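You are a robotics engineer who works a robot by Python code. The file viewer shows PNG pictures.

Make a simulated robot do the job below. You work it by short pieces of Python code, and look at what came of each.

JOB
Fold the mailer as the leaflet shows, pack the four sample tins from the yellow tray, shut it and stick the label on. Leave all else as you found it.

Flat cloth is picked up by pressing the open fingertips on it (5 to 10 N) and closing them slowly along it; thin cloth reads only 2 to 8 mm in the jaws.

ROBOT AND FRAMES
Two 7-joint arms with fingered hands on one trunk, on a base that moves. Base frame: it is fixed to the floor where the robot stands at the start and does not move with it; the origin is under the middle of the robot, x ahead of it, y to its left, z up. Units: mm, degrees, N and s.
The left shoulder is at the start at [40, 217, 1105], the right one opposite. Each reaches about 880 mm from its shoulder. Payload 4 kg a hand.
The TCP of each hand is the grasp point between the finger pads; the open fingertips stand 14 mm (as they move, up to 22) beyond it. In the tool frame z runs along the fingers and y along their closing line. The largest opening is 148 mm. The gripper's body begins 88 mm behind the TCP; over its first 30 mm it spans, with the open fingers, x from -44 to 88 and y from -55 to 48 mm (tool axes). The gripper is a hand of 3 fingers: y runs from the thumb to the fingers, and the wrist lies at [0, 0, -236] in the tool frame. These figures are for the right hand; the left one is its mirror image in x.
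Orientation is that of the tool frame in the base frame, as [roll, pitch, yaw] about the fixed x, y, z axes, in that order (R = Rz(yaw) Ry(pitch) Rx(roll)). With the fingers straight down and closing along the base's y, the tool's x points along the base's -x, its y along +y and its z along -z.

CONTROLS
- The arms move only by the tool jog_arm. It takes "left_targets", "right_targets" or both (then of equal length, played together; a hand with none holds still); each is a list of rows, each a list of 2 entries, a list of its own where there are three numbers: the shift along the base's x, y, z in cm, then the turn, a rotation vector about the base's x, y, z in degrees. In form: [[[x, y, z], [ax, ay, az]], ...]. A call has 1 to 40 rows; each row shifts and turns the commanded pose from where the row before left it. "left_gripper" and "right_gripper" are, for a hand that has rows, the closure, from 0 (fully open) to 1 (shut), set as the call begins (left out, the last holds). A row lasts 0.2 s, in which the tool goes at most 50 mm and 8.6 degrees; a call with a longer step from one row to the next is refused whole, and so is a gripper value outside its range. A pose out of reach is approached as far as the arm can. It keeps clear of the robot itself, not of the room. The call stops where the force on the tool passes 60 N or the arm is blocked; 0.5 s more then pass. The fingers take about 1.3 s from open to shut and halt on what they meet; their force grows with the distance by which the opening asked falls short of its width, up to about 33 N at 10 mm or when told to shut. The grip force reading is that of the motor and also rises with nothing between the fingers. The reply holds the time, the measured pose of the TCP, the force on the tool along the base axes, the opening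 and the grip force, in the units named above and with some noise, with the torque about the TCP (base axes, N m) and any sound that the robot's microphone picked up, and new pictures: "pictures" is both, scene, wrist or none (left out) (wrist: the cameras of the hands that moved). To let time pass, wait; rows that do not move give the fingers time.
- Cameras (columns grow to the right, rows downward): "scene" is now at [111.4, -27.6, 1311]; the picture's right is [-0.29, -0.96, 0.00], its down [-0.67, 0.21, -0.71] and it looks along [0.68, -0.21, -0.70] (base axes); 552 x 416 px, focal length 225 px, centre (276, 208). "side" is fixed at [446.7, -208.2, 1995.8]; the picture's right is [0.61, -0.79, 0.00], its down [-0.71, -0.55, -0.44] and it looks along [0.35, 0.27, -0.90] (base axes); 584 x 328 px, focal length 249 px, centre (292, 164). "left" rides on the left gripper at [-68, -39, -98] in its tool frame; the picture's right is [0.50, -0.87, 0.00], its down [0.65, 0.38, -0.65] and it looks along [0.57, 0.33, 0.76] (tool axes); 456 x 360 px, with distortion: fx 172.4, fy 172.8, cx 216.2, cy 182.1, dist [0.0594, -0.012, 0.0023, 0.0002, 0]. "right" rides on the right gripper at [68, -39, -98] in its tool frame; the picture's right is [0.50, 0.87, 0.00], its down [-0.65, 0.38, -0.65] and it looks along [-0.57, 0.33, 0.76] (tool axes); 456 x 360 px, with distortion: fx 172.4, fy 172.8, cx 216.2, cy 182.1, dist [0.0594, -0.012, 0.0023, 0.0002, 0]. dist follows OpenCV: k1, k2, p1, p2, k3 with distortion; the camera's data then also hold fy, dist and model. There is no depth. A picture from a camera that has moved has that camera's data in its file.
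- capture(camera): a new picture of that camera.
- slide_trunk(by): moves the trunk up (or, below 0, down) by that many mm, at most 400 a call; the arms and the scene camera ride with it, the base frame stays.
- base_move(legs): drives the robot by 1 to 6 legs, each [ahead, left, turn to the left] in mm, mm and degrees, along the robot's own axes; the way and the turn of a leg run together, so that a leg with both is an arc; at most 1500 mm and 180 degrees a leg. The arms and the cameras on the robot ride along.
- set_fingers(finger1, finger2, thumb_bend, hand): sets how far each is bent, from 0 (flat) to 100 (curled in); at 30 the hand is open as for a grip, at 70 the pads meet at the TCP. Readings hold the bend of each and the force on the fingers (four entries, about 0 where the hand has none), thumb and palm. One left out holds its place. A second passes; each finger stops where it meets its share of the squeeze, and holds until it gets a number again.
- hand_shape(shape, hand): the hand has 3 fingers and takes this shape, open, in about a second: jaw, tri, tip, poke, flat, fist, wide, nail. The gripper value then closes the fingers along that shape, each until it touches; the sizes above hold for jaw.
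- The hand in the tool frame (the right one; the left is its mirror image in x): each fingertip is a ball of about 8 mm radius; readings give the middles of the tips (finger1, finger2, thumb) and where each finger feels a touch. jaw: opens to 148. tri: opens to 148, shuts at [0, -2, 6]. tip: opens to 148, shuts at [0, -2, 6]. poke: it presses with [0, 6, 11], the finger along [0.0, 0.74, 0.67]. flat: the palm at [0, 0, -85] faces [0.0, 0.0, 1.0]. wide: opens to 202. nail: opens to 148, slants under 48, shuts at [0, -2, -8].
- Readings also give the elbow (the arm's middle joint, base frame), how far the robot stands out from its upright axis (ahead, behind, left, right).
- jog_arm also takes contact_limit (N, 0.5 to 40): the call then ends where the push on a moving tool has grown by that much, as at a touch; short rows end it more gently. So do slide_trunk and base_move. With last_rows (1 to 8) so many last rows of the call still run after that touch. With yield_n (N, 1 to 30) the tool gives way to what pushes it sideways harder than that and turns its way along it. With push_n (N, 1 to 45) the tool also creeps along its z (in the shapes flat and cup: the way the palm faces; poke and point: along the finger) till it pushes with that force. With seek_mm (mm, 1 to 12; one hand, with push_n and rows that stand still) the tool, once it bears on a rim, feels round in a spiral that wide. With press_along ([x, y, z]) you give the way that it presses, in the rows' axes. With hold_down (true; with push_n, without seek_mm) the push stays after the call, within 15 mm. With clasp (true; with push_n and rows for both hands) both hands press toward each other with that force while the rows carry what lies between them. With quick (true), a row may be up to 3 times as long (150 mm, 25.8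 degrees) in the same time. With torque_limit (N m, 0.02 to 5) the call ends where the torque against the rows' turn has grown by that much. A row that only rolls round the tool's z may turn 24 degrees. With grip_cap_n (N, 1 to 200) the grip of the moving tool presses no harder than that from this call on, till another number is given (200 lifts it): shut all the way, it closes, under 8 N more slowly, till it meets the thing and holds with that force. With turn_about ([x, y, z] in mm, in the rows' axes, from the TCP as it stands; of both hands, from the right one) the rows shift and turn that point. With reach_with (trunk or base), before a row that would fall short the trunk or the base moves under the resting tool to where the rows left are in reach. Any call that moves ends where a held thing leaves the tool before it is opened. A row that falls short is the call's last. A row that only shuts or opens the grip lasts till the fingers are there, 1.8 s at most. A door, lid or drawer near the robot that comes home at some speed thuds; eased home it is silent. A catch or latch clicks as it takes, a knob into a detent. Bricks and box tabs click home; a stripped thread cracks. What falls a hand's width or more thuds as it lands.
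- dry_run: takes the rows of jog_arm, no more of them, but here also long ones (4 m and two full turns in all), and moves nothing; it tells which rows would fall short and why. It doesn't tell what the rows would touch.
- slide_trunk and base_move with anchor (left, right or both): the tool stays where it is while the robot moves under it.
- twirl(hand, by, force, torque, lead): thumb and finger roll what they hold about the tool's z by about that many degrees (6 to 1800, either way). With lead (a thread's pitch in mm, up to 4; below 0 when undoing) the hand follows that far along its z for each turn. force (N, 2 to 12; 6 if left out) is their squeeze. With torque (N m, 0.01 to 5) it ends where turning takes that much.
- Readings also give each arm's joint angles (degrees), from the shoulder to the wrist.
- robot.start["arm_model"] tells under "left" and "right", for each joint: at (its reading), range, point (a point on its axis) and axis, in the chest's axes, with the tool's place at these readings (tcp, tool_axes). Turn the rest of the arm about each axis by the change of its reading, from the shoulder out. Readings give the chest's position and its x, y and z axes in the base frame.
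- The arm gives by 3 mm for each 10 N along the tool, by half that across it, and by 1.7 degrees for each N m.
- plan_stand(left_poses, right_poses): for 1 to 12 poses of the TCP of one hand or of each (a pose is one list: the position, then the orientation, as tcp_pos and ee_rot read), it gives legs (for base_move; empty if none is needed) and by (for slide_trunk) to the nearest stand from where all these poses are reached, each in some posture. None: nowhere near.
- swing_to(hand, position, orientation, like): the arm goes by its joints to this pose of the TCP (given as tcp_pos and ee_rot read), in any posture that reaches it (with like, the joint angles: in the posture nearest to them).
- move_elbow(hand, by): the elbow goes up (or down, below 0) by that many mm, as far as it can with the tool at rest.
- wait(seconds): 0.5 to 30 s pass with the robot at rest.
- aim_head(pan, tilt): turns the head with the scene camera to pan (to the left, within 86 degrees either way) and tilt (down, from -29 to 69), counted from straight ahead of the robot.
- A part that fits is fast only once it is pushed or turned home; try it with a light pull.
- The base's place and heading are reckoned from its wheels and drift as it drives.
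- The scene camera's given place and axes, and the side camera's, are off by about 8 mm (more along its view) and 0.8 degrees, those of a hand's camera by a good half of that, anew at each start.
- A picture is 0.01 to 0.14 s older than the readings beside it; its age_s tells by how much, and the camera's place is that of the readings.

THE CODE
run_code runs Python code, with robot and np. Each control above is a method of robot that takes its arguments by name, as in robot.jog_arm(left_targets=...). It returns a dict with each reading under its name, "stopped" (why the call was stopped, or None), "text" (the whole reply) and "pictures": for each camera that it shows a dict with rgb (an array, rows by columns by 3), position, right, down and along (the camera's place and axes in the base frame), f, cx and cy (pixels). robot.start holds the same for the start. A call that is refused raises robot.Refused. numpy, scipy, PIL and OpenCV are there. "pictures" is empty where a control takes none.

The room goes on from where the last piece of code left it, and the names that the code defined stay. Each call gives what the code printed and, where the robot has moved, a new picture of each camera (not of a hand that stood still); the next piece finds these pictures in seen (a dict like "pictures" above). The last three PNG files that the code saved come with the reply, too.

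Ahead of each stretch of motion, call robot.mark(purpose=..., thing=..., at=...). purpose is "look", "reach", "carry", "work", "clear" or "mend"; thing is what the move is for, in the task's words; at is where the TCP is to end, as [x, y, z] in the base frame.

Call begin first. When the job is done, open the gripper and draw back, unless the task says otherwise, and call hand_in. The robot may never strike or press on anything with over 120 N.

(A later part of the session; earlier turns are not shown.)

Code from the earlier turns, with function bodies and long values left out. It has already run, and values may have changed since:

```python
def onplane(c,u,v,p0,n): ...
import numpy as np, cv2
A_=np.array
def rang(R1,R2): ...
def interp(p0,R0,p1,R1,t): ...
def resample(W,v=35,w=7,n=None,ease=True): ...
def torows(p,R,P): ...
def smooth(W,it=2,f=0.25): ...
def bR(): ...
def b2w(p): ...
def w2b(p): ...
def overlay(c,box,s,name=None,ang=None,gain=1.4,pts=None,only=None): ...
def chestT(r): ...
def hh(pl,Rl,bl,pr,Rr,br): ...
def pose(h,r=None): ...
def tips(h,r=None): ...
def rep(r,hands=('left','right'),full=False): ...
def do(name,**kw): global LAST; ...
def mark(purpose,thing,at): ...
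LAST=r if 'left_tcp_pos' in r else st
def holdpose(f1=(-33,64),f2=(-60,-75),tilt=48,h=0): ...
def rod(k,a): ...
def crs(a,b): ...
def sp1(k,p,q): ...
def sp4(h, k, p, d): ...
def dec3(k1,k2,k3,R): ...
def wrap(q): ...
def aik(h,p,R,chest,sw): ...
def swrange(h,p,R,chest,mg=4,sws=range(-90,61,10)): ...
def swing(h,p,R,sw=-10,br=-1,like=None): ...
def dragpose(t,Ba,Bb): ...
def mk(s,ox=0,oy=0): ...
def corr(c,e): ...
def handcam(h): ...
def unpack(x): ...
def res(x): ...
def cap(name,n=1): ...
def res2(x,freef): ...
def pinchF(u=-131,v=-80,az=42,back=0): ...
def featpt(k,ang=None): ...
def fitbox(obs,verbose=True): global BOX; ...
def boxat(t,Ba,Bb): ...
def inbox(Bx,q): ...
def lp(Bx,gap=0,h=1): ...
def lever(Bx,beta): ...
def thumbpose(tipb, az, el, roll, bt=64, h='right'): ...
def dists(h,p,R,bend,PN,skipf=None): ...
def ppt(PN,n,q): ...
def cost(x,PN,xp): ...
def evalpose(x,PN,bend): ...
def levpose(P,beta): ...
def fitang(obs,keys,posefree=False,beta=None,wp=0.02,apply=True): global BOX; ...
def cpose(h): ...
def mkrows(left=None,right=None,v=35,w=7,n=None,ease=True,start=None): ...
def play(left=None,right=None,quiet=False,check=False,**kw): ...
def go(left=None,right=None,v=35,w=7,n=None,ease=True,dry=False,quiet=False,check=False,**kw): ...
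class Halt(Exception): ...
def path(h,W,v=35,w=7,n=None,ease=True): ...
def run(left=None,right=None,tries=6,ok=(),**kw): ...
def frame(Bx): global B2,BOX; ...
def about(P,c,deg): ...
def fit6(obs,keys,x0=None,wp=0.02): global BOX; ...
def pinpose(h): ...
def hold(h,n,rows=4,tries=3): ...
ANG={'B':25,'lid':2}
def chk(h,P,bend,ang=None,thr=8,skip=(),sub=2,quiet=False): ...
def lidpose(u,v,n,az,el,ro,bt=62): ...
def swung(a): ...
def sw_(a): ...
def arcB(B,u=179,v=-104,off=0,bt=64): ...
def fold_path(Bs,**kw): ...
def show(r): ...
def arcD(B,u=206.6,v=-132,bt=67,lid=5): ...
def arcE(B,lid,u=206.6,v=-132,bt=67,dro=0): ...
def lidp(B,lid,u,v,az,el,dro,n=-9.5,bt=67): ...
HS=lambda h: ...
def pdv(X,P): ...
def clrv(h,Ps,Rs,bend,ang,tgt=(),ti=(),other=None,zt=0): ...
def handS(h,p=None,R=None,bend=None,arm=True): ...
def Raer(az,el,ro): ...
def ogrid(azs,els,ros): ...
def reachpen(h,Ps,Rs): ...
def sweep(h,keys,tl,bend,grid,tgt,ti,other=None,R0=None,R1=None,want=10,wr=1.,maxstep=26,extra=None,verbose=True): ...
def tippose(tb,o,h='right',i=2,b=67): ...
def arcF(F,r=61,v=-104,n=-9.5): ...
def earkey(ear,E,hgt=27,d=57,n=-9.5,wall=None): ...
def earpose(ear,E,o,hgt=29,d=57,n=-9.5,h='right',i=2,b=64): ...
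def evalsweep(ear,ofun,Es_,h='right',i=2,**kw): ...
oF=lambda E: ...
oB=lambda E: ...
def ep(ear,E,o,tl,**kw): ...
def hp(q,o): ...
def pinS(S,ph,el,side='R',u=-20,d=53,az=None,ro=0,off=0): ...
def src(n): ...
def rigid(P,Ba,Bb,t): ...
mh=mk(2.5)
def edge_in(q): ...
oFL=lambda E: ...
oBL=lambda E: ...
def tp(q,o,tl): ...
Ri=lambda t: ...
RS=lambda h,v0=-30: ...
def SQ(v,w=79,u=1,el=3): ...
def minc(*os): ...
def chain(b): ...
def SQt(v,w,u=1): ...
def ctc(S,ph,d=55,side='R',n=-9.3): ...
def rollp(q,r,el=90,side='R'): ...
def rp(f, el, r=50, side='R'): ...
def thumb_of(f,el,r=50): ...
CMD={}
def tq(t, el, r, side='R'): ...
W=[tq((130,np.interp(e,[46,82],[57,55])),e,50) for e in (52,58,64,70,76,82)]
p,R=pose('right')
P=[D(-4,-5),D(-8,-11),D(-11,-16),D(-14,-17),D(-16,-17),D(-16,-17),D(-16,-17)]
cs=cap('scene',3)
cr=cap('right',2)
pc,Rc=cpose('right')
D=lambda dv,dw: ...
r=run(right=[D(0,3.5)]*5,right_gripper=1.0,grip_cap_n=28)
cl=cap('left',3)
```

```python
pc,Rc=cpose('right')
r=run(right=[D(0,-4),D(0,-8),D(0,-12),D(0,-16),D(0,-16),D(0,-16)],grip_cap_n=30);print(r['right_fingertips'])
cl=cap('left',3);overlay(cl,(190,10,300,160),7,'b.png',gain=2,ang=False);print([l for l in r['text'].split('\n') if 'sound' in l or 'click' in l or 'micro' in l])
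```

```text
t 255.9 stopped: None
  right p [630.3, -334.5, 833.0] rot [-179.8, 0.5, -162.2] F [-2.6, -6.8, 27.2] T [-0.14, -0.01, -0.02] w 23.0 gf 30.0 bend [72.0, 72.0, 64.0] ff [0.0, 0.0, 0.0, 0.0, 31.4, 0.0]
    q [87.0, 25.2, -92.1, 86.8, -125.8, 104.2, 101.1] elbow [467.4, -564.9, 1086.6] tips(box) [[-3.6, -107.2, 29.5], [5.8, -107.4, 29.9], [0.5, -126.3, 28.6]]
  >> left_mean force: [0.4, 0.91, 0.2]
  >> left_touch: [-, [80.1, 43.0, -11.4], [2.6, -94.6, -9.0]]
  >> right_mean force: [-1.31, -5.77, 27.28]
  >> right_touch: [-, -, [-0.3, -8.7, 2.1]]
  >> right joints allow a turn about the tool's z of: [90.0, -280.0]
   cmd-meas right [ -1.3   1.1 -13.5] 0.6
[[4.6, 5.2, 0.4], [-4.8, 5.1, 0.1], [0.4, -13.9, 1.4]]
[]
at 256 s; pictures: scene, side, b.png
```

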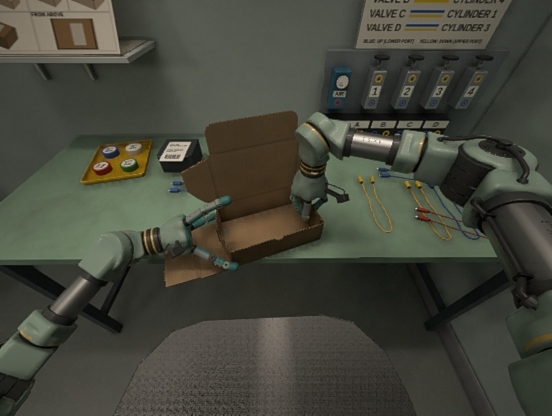

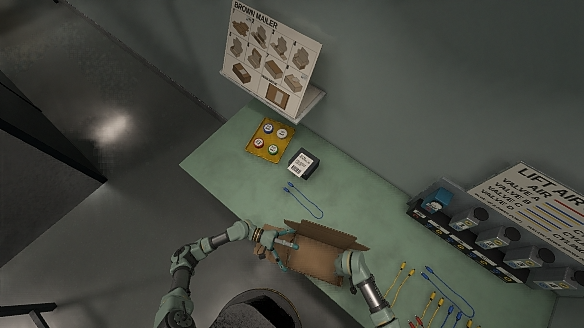

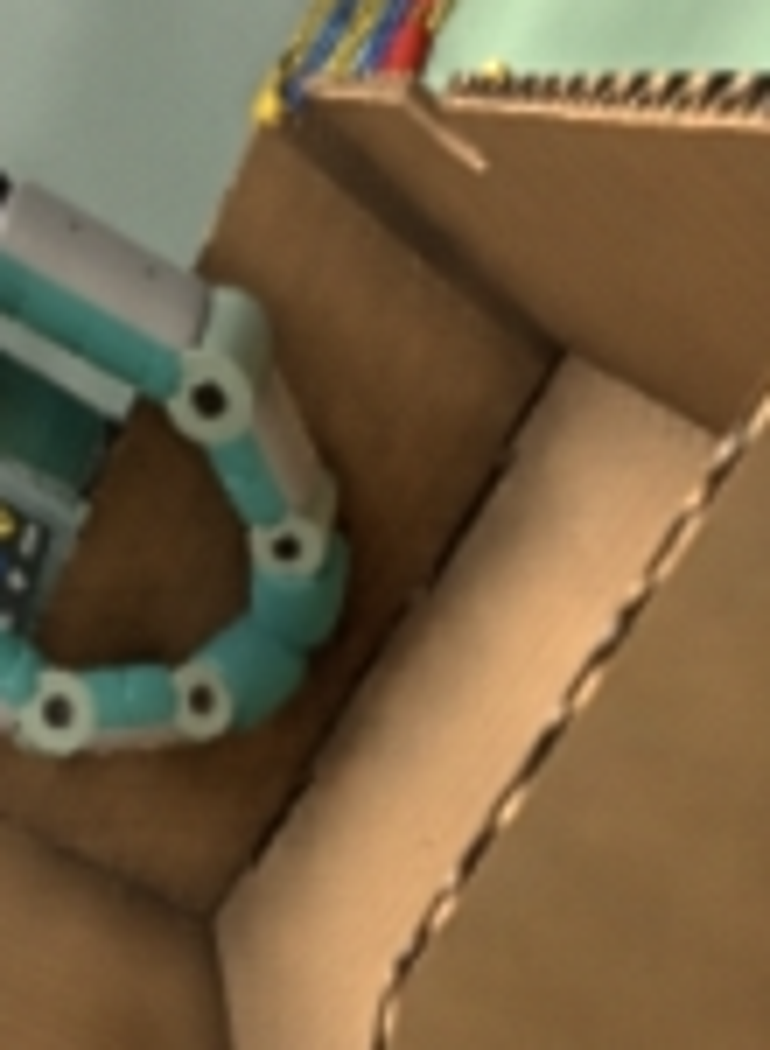

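```python
pc,Rc=cpose('right')
r=run(right=[D(1,5),D(1.5,8),D(1.5,9),D(1.5,9),D(1.5,9),D(1.5,9)],right_gripper=1.0,grip_cap_n=7);print(r['right_fingertips'])
cl=cap('left',5);overlay(cl,(190,10,300,160),7,'b.png',gain=2,ang=False);cr=cap('right',3);overlay(cr,(230,40,370,150),8,'c.png',gain=1.6,ang=False);print(r['text'])
```

```text
t 257.6 stopped: None
  right p [631.0, -332.8, 831.4] rot [-179.7, 0.0, -162.0] F [0.5, -3.2, 5.3] T [-0.06, -0.01, 0.02] w 21.9 gf 6.8 bend [71.0, 71.0, 63.0] ff [2.2, 2.4, 0.1, 0.0, 5.8, 0.0]
    q [87.0, 25.0, -92.3, 86.9, -125.7, 104.4, 101.3] elbow [470.3, -562.1, 1087.6] tips(box) [[-5.3, -106.1, 26.1], [9.8, -106.0, 26.4], [1.9, -128.3, 23.9]]
  >> left_mean force: [-0.82, 1.2, -0.07]
  >> left_touch: [-, [78.7, 42.2, -10.6], [3.1, -95.0, -8.6]]
  >> right_mean force: [0.32, -3.21, 6.79]
  >> right_touch: [[4.4, 0.6, 1.5], [-3.9, 0.3, 1.5], [0.0, -11.5, 4.1]]
  >> right joints allow a turn about the tool's z of: [90.0, -280.0]
   cmd-meas right [-2.5  0.8 -2.9] 0.3
[[7.4, 5.0, 2.3], [-7.7, 5.0, 2.0], [0.2, -17.2, 4.6]]
clock: 257.6
left_tcp_pos: [565.2, -126.8, 875.5]
left_ee_rot: [96.8, 59.4, 23.9]
left_force: [-0.5, 1.5, -0.2]
left_mean force: [-0.82, 1.2, -0.07]
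left_wrist_torque: [0.08, 0.01, -0.03]
left_grip_width: 141.8
left_finger_force: 3.4
left_shape: fingers
left_bend: [31.0, 15.0, 7.0]
left_finger forces: [0.1, 3.0, 0.1, 0.1, 3.5, 0.1]
left_fingertips: [[-67.8, 39.1, 8.1], [86.3, 50.2, -3.6], [0.0, -102.4, -5.9]]
left_touch: [-, [78.7, 42.2, -10.6], [3.1, -95.0, -8.6]]
left_joint angles: [18.8, 40.3, -25.8, 108.1, 127.6, -50.3, 7.7]
left_elbow: [244.2, 222.5, 845.1]
right_tcp_pos: [631.0, -332.8, 831.4]
right_ee_rot: [-179.7, 0.0, -162.0]
right_force: [0.5, -3.2, 5.3]
right_mean force: [0.32, -3.21, 6.79]
right_wrist_torque: [-0.06, -0.01, 0.02]
right_grip_width: 21.9
right_finger_force: 6.8
right_shape: jaw
right_bend: [71.0, 71.0, 63.0]
right_finger forces: [2.2, 2.4, 0.1, 0.0, 5.8, 0.0]
right_fingertips: [[7.4, 5.0, 2.3], [-7.7, 5.0, 2.0], [0.2, -17.2, 4.6]]
right_touch: [[4.4, 0.6, 1.5], [-3.9, 0.3, 1.5], [0.0, -11.5, 4.1]]
right_joint angles: [87.0, 25.0, -92.3, 86.9, -125.7, 104.4, 101.3]
right_elbow: [470.3, -562.1, 1087.6]
right joints allow a turn about the tool's z of: [90.0, -280.0]
trunk travel left (down, up): [-278.0, 228.0]
robot x, y, heading: [82.4, -216.7, -0.1]
stands out: [601.0, 276.0, 524.0, 410.0]
chest position: [91.4, -217.9, 1107.5]
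chest axes: [[1.0, -0.0013, -0.0038], [0.0013, 1.0, -0.0006], [0.0038, 0.0006, 1.0]]
head pan, tilt: [-2.9, 45.9]
at 258 s; pictures: scene, side, b.png, c.png
```

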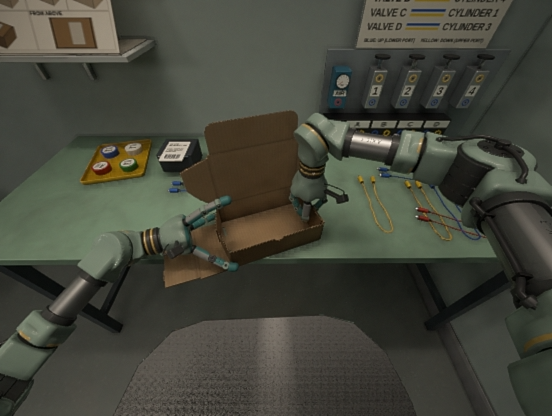

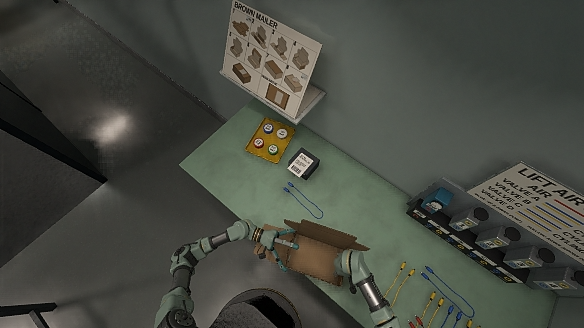

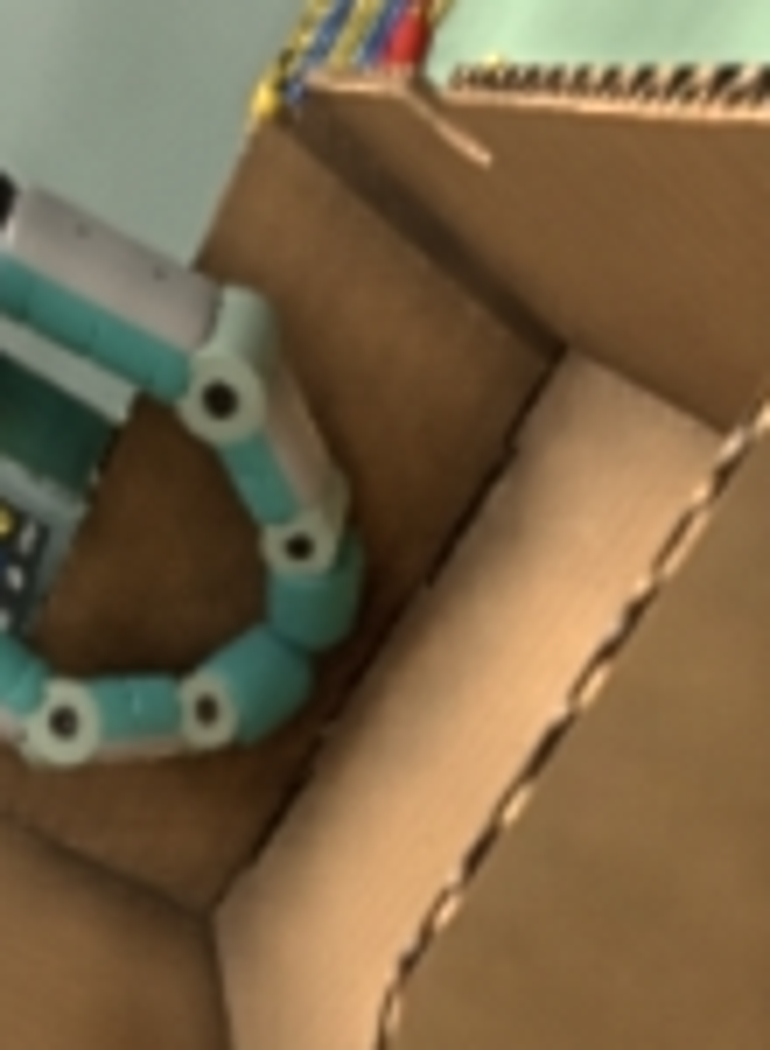

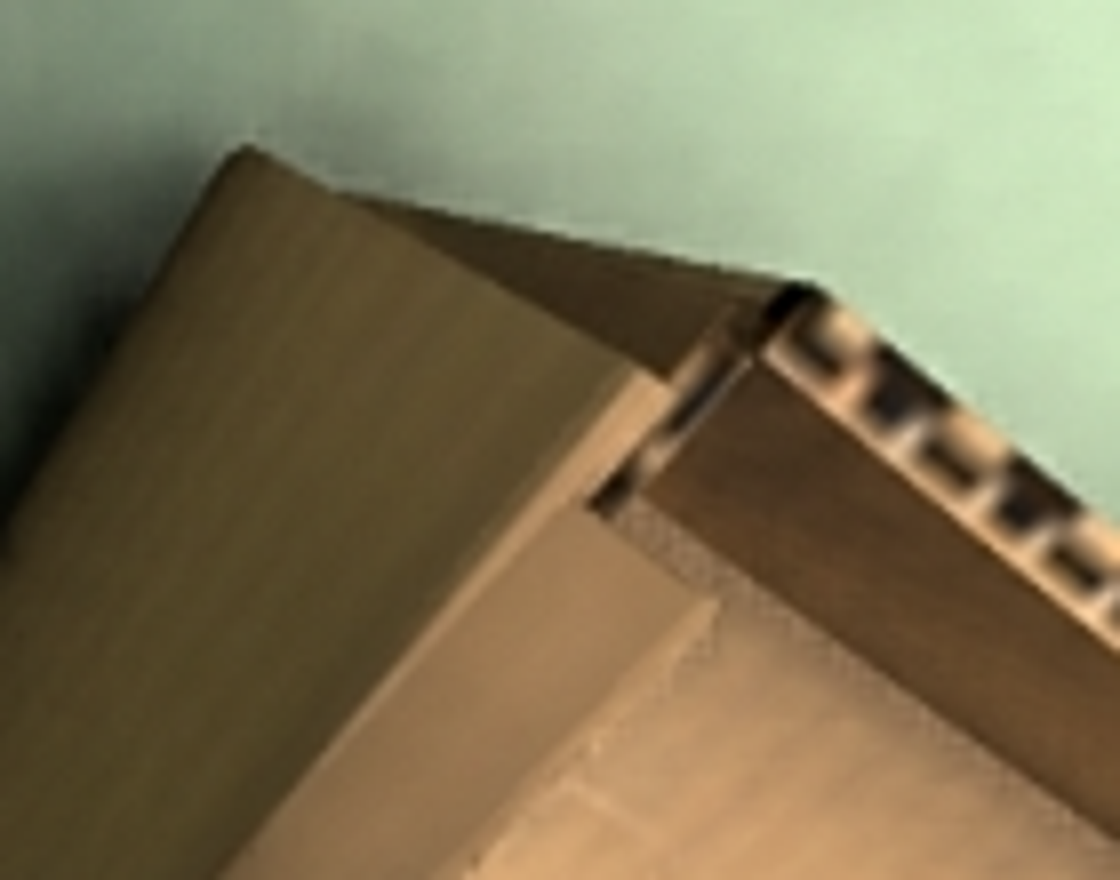

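```python
ANG.update({'SR':90,'IR':180,'FR':90,'BR':90})
cs=cap('scene',5)
overlay(cr,(0,0,456,360),2.5,'c.png',gain=1.6,only=('base','F','B','SR'));overlay(cl,(0,0,456,360),2.5,'b.png',gain=1.7,only=('base','F','B','SR','lid','IR'));overlay(cs,(190,170,350,280),7.5,'a.png',only=('base','F','B','SR'));
```

```text
at 258 s; pictures: c.png, b.png, a.png
```

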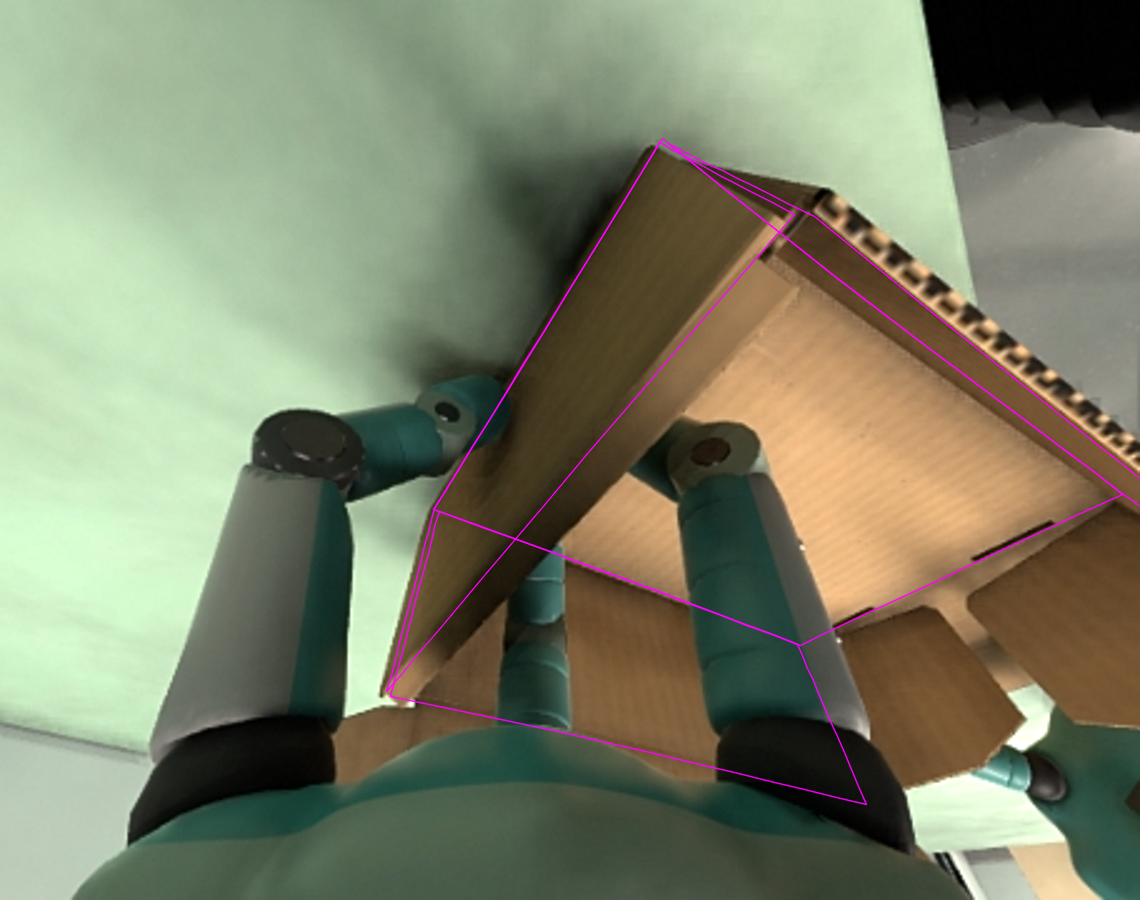

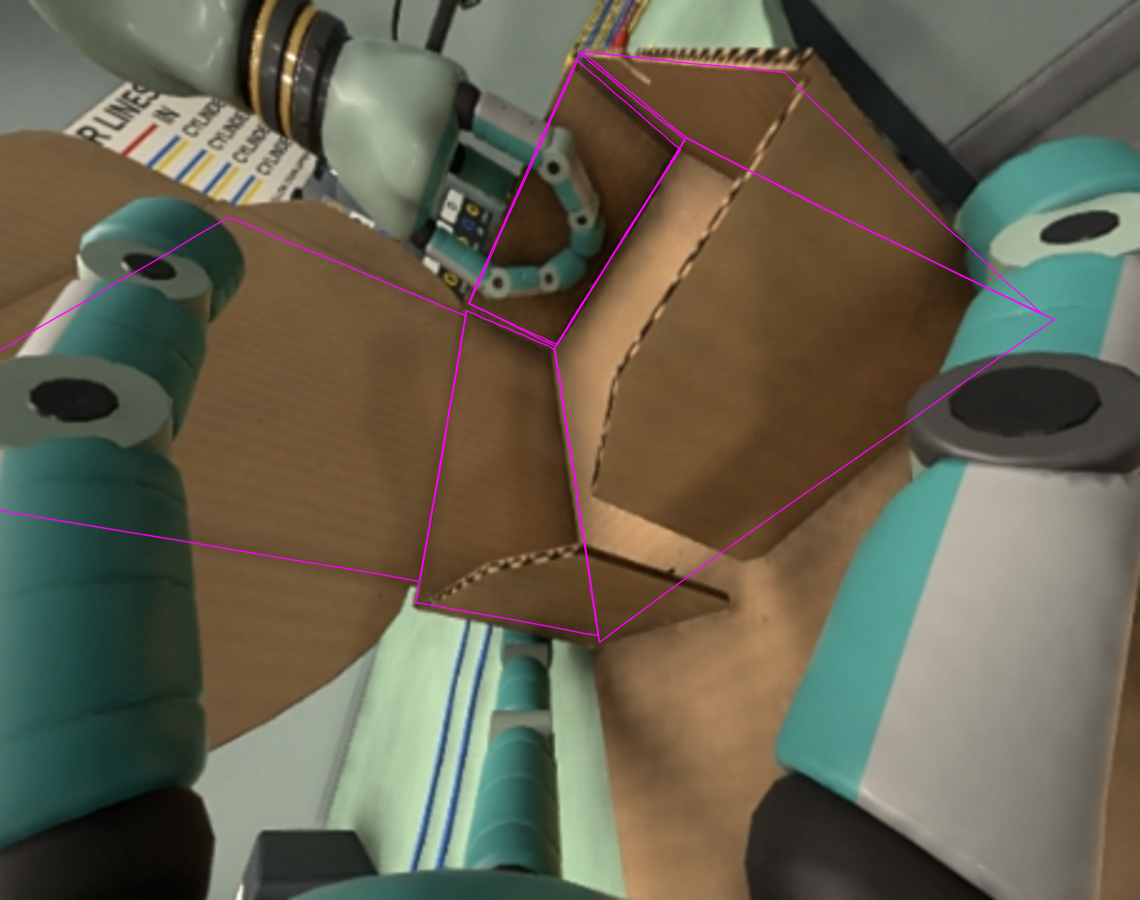

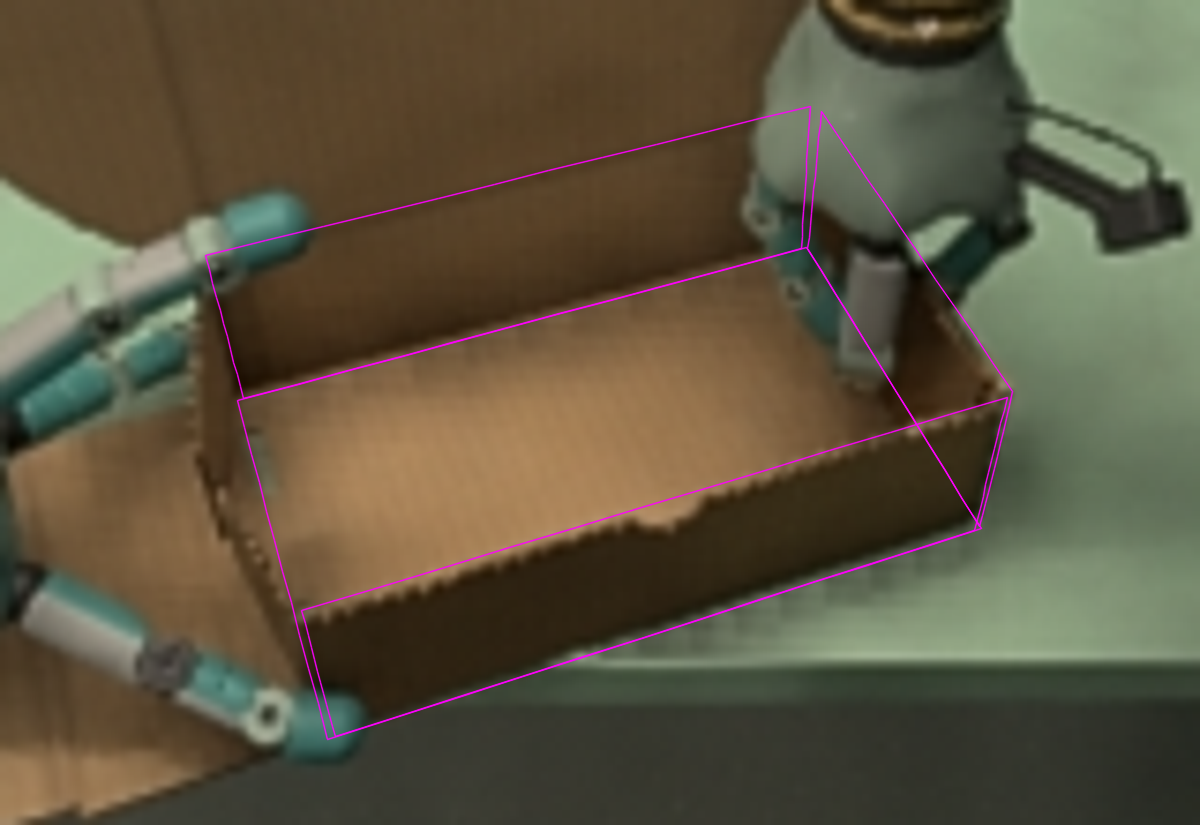

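```python
m8=mk(8,230,40)
for u0 in (-70,-72):
    print(u0,[w2b(onplane(cr,*m8(*q),b2w([u0,0,0]),bR()[:,0])).round(1) for q in ((585,505),(718,600))])
print([w2b(onplane(cr,*m8(*q),b2w([-75,0,0]),bR()[:,0])).round(1) for q in ((640,372),(668,385),(245,148))])
print([w2b(onplane(cr,*m8(*q),b2w([0,-117,0]),bR()[:,1])).round(1) for q in ((800,290),(760,350),(600,505))])
print(w2b(cr['position']))
# far end of the strip
print([w2b(onplane(cr,*mh(*q),b2w([72,0,0]),bR()[:,0])).round(1) for q in ((388,695),(403,702))])
overlay(cr,(130,200,250,300),10,'c.png',gain=1.8,ang=False);
```

```text
-70 [array([ -70. , -116.3,   69.6]), array([ -70. , -102.7,   61.4])]
-72 [array([ -72. , -195.6,  213.1]), array([ -72. , -213.6,  223.9])]
[array([ -75. , -112.9,   59.1]), array([ -75. , -113.6,   63.4]), array([ -75. , -108.6,  -52.4])]
[array([ -78.7, -117. ,   72.5]), array([ -76.8, -117. ,   73.2]), array([ -70.3, -117. ,   71.9])]
[ -70.9 -150.4  131.3]
[array([  72. , -119.4,   77.2]), array([  72. , -114.6,   78.3])]
at 258 s; pictures: c.png
```

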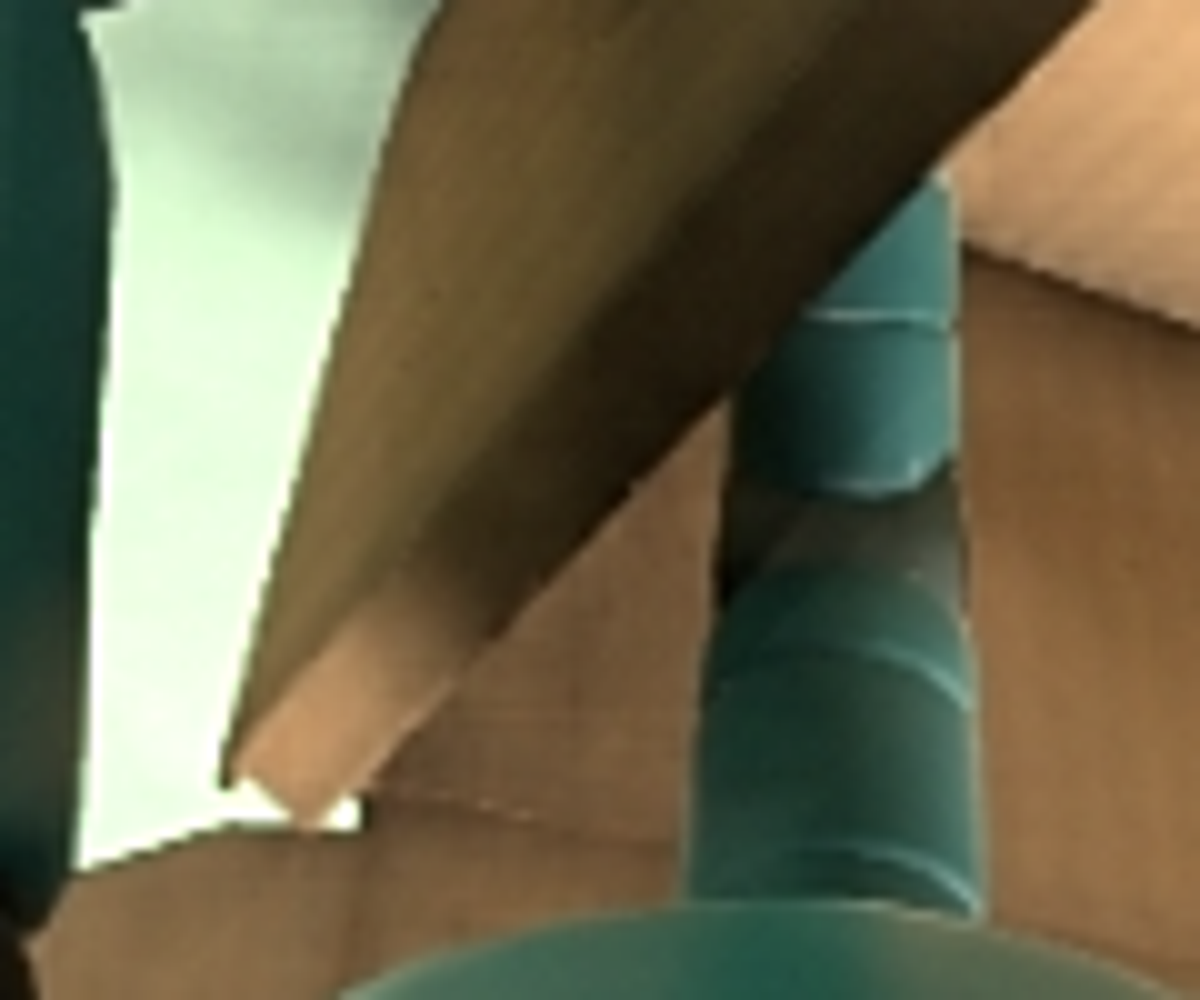

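```python
m10=mk(10,130,200)
print([w2b(onplane(cr,*m10(*q),b2w([71,0,0]),bR()[:,0])).round(1) for q in ((240,778),(310,828))])
ANG.update({'F':87,'B':88,'lid':1})
tl0=A_(LAST['left_fingertips'][0],float);bendL=(31,15,9)
OT=handS('right')
grid=ogrid(range(-50,21,7),range(44,85,5),range(-90,-29,10))
keys=[(b2w([-50,-115.5,w_]),ANG) for w_ in (110,86)]
for u_ in (-45,-52,-60):
    keys=[(b2w([u_,-115.5,w_]),ANG) for w_ in (100,87)]
    sweep('left',keys,tl0,bendL,grid,('IR','SR','FR'),(0,),OT,want=16,R0=pose('left')[1]);
```

```text
[array([  71. , -120.5,   77.6]), array([  71. , -114.6,   79.9])]
(31, 15, 9) cost 113 [-1, 44, -30]:7(tip0) [-1, 44, -30]:6(tip0)
(31, 15, 9) cost 53 [-1, 44, -30]:11(tip0) [-1, 44, -30]:10(tip0)
(31, 15, 9) cost 15 [-50, 44, -30]:16(f0.2) [-50, 44, -30]:14(f0.2)
at 258 s; pictures: none, as the robot has not moved
```

```python
Tl=A_(LAST['left_fingertips'],float);ch=chestT(LAST)
for o in ([-50,44,-30],[-35,50,-40],[-20,55,-50],[-10,55,-60],[-30,35,-50],[-60,30,-60],[-45,25,-60]):
    p,R=tp([-57,-115.5,87],o,tl0)
    c,am,N=clrv('left',p[None],R[None],bendL,ANG,('IR','SR','FR'),(0,),None)
    print(o,'tips',w2b(p+Tl@R.T).round().tolist(),'box',round(c[0]),N[am[0]],'hh',hh(p,R,bendL,*pose('right'),(71,71,63)),'wrist',(p-236*R[:,2]).round(),round(rang(R,pose('left')[1])))
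    print('    ',swrange('left',p,R,ch))
```

```text
[-50, 44, -30] tips [[-57.0, -116.0, 87.0], [14.0, 16.0, 47.0], [-143.0, -32.0, -16.0]] box 17 f0.2 hh (16, 'f0.2', 'f0.0') wrist [ 408. -204. 1011.] 55
     + #77###5555555555  - #############777 [42, 7, -58, 125, 153, 124, -152] [56, 13, -74, 125, 61, -114, 127]
[-35, 50, -40] tips [[-57.0, -116.0, 87.0], [-48.0, 31.0, 38.0], [-182.0, -76.0, 0.0]] box -8 f1.1 hh (17, 'f0.2', 'f0.0') wrist [ 380. -267. 1030.] 66
     + 77766###5555####  - 2#66677777777### [104, -4, -118, 122, -159, 90, -44] [116, -13, -129, 122, 68, -72, -163]
[-20, 55, -50] tips [[-57.0, -116.0, 87.0], [-112.0, 19.0, 33.0], [-197.0, -134.0, 17.0]] box 18 f0.2 hh (17, 'tip0', 'f0.0') wrist [ 374. -335. 1046.] 81
     + .......#555###22  - .......#######22 [105, -13, -114, 112, -145, 95, -29] [91, -9, -103, 112, 96, -118, -150]
[-10, 55, -60] tips [[-57.0, -116.0, 87.0], [-152.0, -11.0, 23.0], [-185.0, -183.0, 24.0]] box 17 f0.2 hh (17, 'tip0', 'f0.0') wrist [ 374. -384. 1045.] 93
     + .......6555#222.  - .......6####222. [98, -18, -108, 102, -150, 111, -26] [91, -16, -102, 102, 103, -123, -131]
[-30, 35, -50] tips [[-57.0, -116.0, 87.0], [-67.0, 14.0, 3.0], [-170.0, -125.0, -22.0]] box -9 f1.2 hh (17, 'tip0', 'f0.0') wrist [ 340. -291.  967.] 65
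     + ###########55552  - #####77#######22 [46, -2, -81, 119, 118, 142, -115] [69, -2, -101, 119, 66, -139, -157]
[-60, 30, -60] tips [[-57.0, -115.0, 87.0], [-19.0, -8.0, -18.0], [-172.0, -93.0, -18.0]] box -24 tip1 hh (15, 'f0.2', 'f0.0') wrist [ 390. -188.  944.] 40
     + ###5555555#####3  - #########777###3 [87, 10, -122, 125, 158, 81, -37] [48, 18, -79, 125, 31, -86, 140]
[-45, 25, -60] tips [[-57.0, -116.0, 87.0], [-41.0, -8.0, -24.0], [-167.0, -131.0, -24.0]] box -30 tip1 hh (17, 'f0.2', 'f0.0') wrist [ 350. -240.  922.] 50
     + ###############2  - #######77######2 [56, 9, -96, 122, 136, 109, -74] [49, 9, -88, 122, 22, -106, 165]
at 258 s; pictures: none, as the robot has not moved
```

```python
oP=[-50,48,-32]
pl,Rl=pose('left');CMD['left']=(pl,Rl)
Dl=lambda du,dv,dw:(pl+bR()@A_([du,dv,dw]),Rl)
PT=lambda w_,u_=-58:tp([u_,-115.5,w_],oP,tl0)
mid1=interp(*Dl(0,0,0),*PT(170),.25);mid1=(b2w([-62,105,182]),mid1[1])
W=[(pl,Rl),Dl(0,34,2),Dl(-36,50,45),mid1,tp([-72,-70,165],[-55,42,-36],tl0),tp([-64,-113,125],oP,tl0),PT(96)]
P=resample(smooth(W),30,7)
o=chk('left',P[1:],bendL,thr=14);print(len(P),[hh(*a,bendL,*pose('right'),(71,71,63))[0] for a in P])
print(w2b(PT(87)[0]+Tl@PT(87)[1].T).round())
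print(robot.dry_run(left_targets=torows(pl,Rl,P+[PT(75)]))['text'])
```

```text
chk left 13 {}
14 [173, 194, 193, 178, 155, 128, 103, 82, 67, 52, 35, 18, 18, 18]
[[ -58. -116.   87.]
 [   7.   19.   47.]
 [-152.  -31.   -7.]]
every row is in reach
left fingertips at the last pose, as now bent (base frame): [[573.0, -358.0, 878.0], [595.0, -208.0, 838.0], [459.0, -305.0, 785.0]]
at 258 s; pictures: scene, side
```

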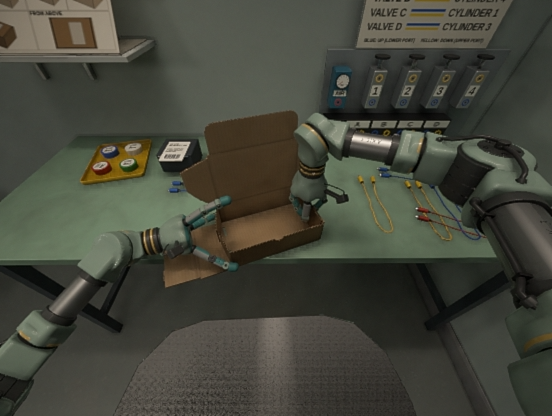

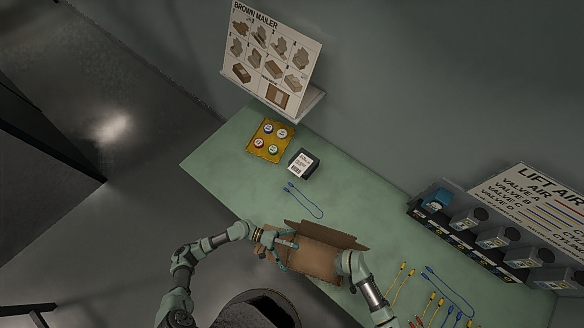

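```python
bendL=(31,4,0)
o=chk('left',P[1:],bendL,thr=14)
if minc(o)>4:
    mark('reach','mailer right inner wall',P[-1][0])
    r=do('set_fingers',finger2=4,thumb_bend=0,hand='left')
    r=run(left=P,check=True);rep(r,['right'])
    cs=cap('scene',3);cr=cap('right',2);cl=cap('left',2)
    overlay(cs,(160,90,380,290),5.5,'a.png',only=('base','F','B','SR'));overlay(cl,(0,0,456,360),2.5,'b.png',gain=1.6,only=('base','F','B','SR','IR'));overlay(cr,(0,0,456,360),2.5,'c.png',only=('base','F','B','SR','IR'));
```

```text
chk left 13 {}
t 263.0 stopped: None
  left p [547.1, -294.3, 860.0] rot [142.6, 20.8, 82.9] F [0.3, -0.1, -1.1] T [0.0, -0.05, 0.03] w 151.2 gf 0.1 bend [31.0, 4.0, 1.0] ff [0.0, 0.0, 0.0, 0.0, 0.1, 0.0]
    q [60.5, 12.4, -73.9, 125.6, 70.1, -118.9, 134.4] elbow [444.1, 46.3, 936.4] tips(box) [[-57.4, -115.6, 97.3], [11.6, 30.6, 63.4], [-162.9, -25.2, 5.2]]
  >> right_touch: [[4.0, 1.8, 2.3], [-4.9, 3.1, 2.8], [-0.4, -9.4, 4.3]]
  >> left joints allow a turn about the tool's z of: [360.0, -60.0]
   cmd-meas left [-0.5 -0.  -1.2] 0.1
t 263.0 stopped: None
  right p [630.6, -333.1, 830.2] rot [-179.9, 0.1, -161.9] F [1.9, -2.3, 5.0] T [-0.06, -0.01, 0.01] w 18.0 gf 7.3 bend [71.0, 70.0, 65.0] ff [3.8, 3.1, 0.0, 0.0, 6.3, 0.1]
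    q [86.8, 25.0, -92.2, 87.2, -125.8, 104.3, 101.5] elbow [468.9, -560.9, 1088.5] tips(box) [[-5.3, -104.8, 25.1], [8.9, -103.8, 23.8], [2.0, -126.0, 23.2]]
  >> right_touch: [[4.0, 1.8, 2.3], [-4.9, 3.1, 2.8], [-0.4, -9.4, 4.3]]
  >> left joints allow a turn about the tool's z of: [360.0, -60.0]
at 263 s; pictures: scene, right, left, side, a.png, b.png, c.png
```

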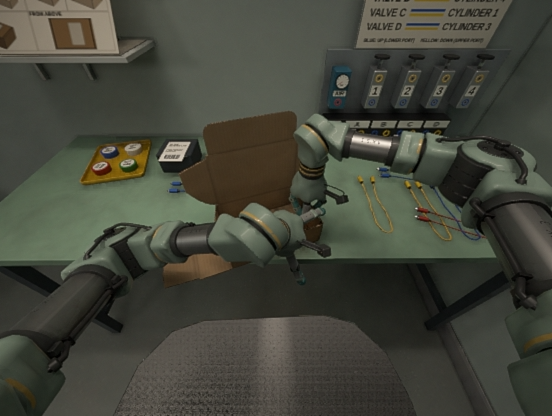

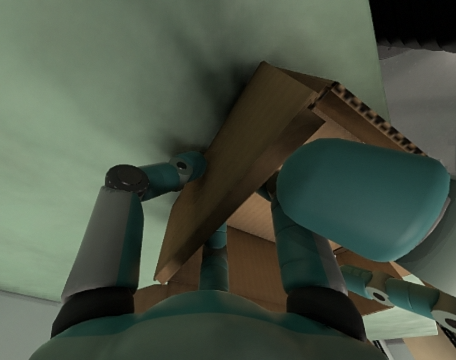

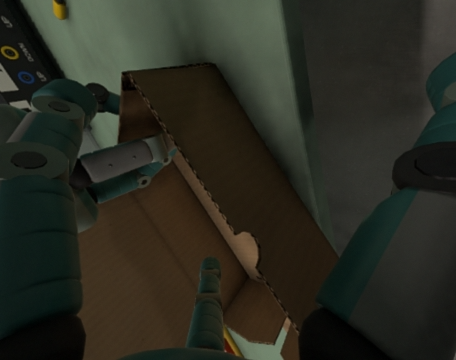

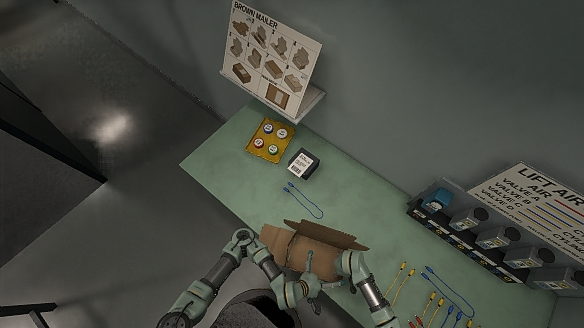

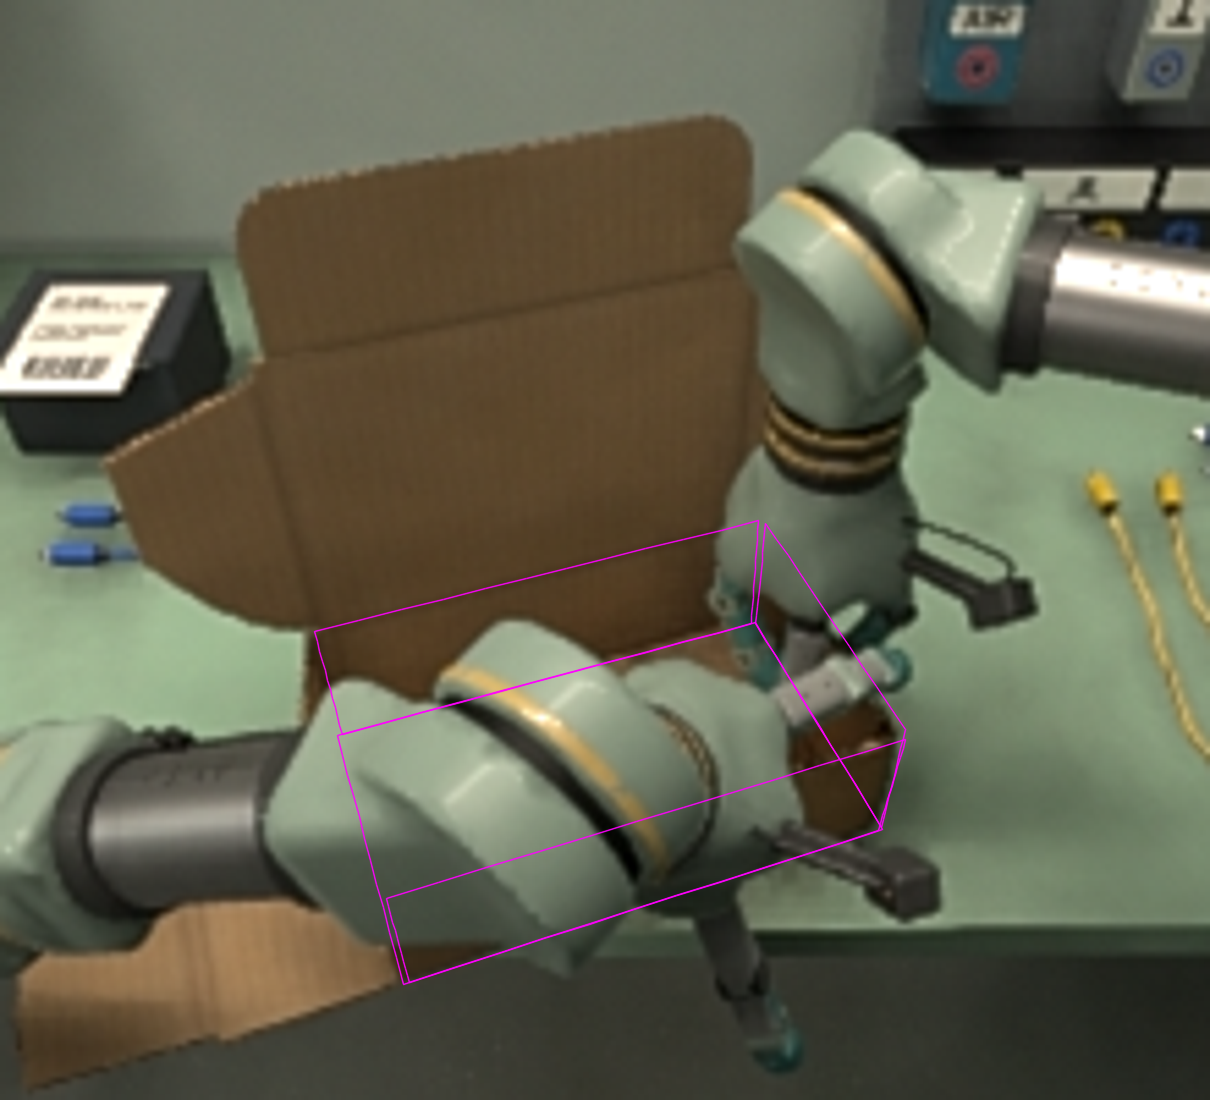

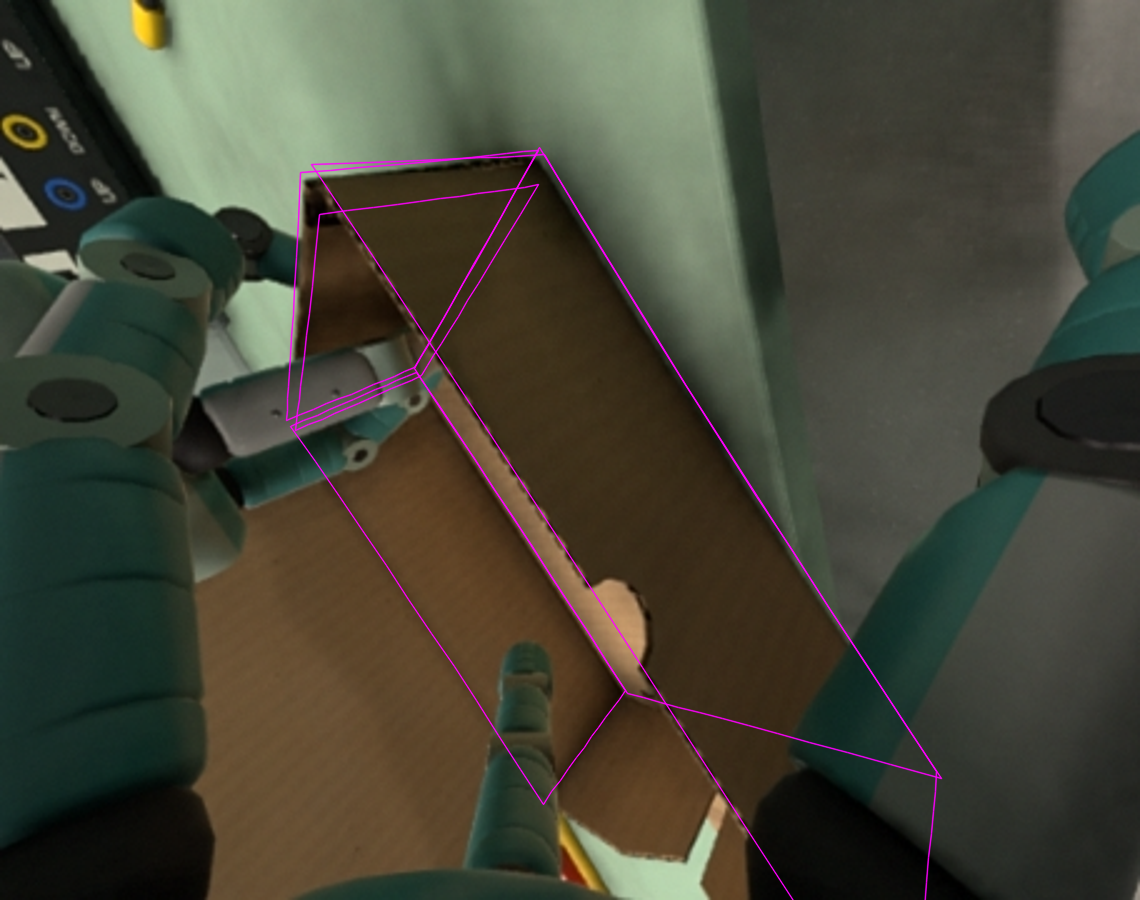

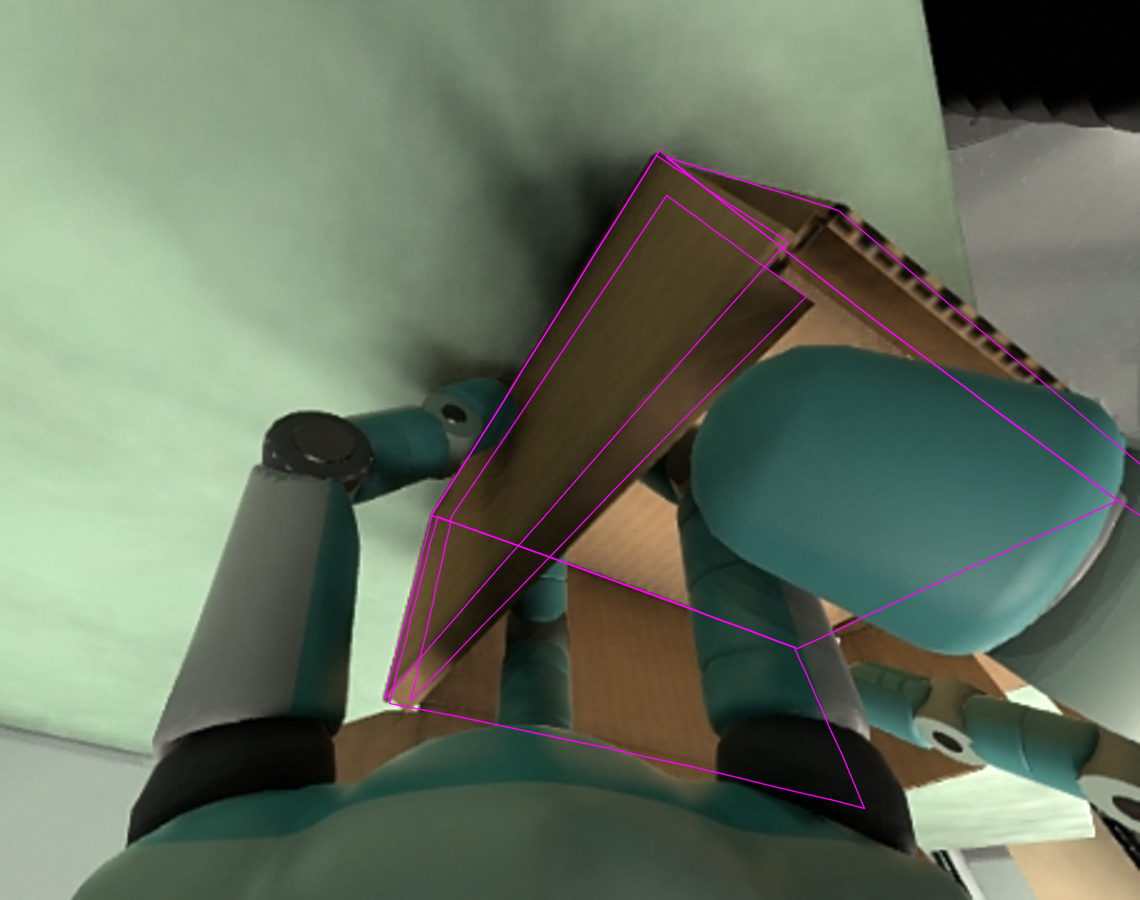

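```python
PT=lambda w_,u_=-58,v_=-112.5:tp([u_,v_,w_],oP,tl0)
mark('work','mailer right inner wall',PT(84)[0])
r=run(left=path('left',[PT(89),PT(72)],v=4,ease=False),contact_limit=14,ok=('force on the tool changed',));rep(r,['right']);print(r['left_fingertips'])
cr=cap('right',2);overlay(cr,(0,0,456,360),2.5,'c.png',ang=False,gain=1.7);
```

```text
t 264.9 stopped: None
  left p [544.8, -291.7, 838.0] rot [142.0, 21.4, 82.6] F [-1.5, 0.6, 4.9] T [-0.29, -0.15, 0.01] w 158.0 gf 2.5 bend [27.0, 4.0, 1.0] ff [4.0, 0.1, 0.0, 0.0, 0.0, 0.0]
    q [57.0, 13.7, -74.9, 125.2, 63.9, -114.9, 131.0] elbow [432.9, 57.9, 917.0] tips(box) [[-59.2, -115.9, 83.1], [10.3, 33.8, 40.6], [-164.0, -22.6, -17.6]]
  >> left_touch: [[-70.3, 40.3, 6.3], -, -]
  >> right_touch: [[3.8, 3.3, 2.8], [-5.2, 2.1, 2.8], [0.1, -9.1, 3.6]]
  >> left joints allow a turn about the tool's z of: [360.0, -60.0]
   cmd-meas left [ 0.8  0.2 -3.2] 0.9
t 264.9 stopped: None
  right p [630.5, -333.2, 830.1] rot [-179.9, 0.1, -161.9] F [0.7, -1.3, 4.5] T [-0.01, -0.01, 0.0] w 17.0 gf 7.2 bend [70.0, 70.0, 65.0] ff [3.4, 3.7, 0.0, 0.0, 6.5, 0.0]
    q [86.8, 25.0, -92.2, 87.1, -125.8, 104.2, 101.4] elbow [468.9, -560.9, 1088.5] tips(box) [[-5.9, -104.0, 23.5], [8.7, -103.9, 23.7], [1.9, -126.1, 23.1]]
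  >> left_touch: [[-70.3, 40.3, 6.3], -, -]
  >> right_touch: [[3.8, 3.3, 2.8], [-5.2, 2.1, 2.8], [0.1, -9.1, 3.6]]
  >> left joints allow a turn about the tool's z of: [360.0, -60.0]
[[-73.7, 43.5, 5.1], [95.4, 55.2, -12.0], [-0.3, -111.5, -15.3]]
at 265 s; pictures: scene, left, side, c.png
```

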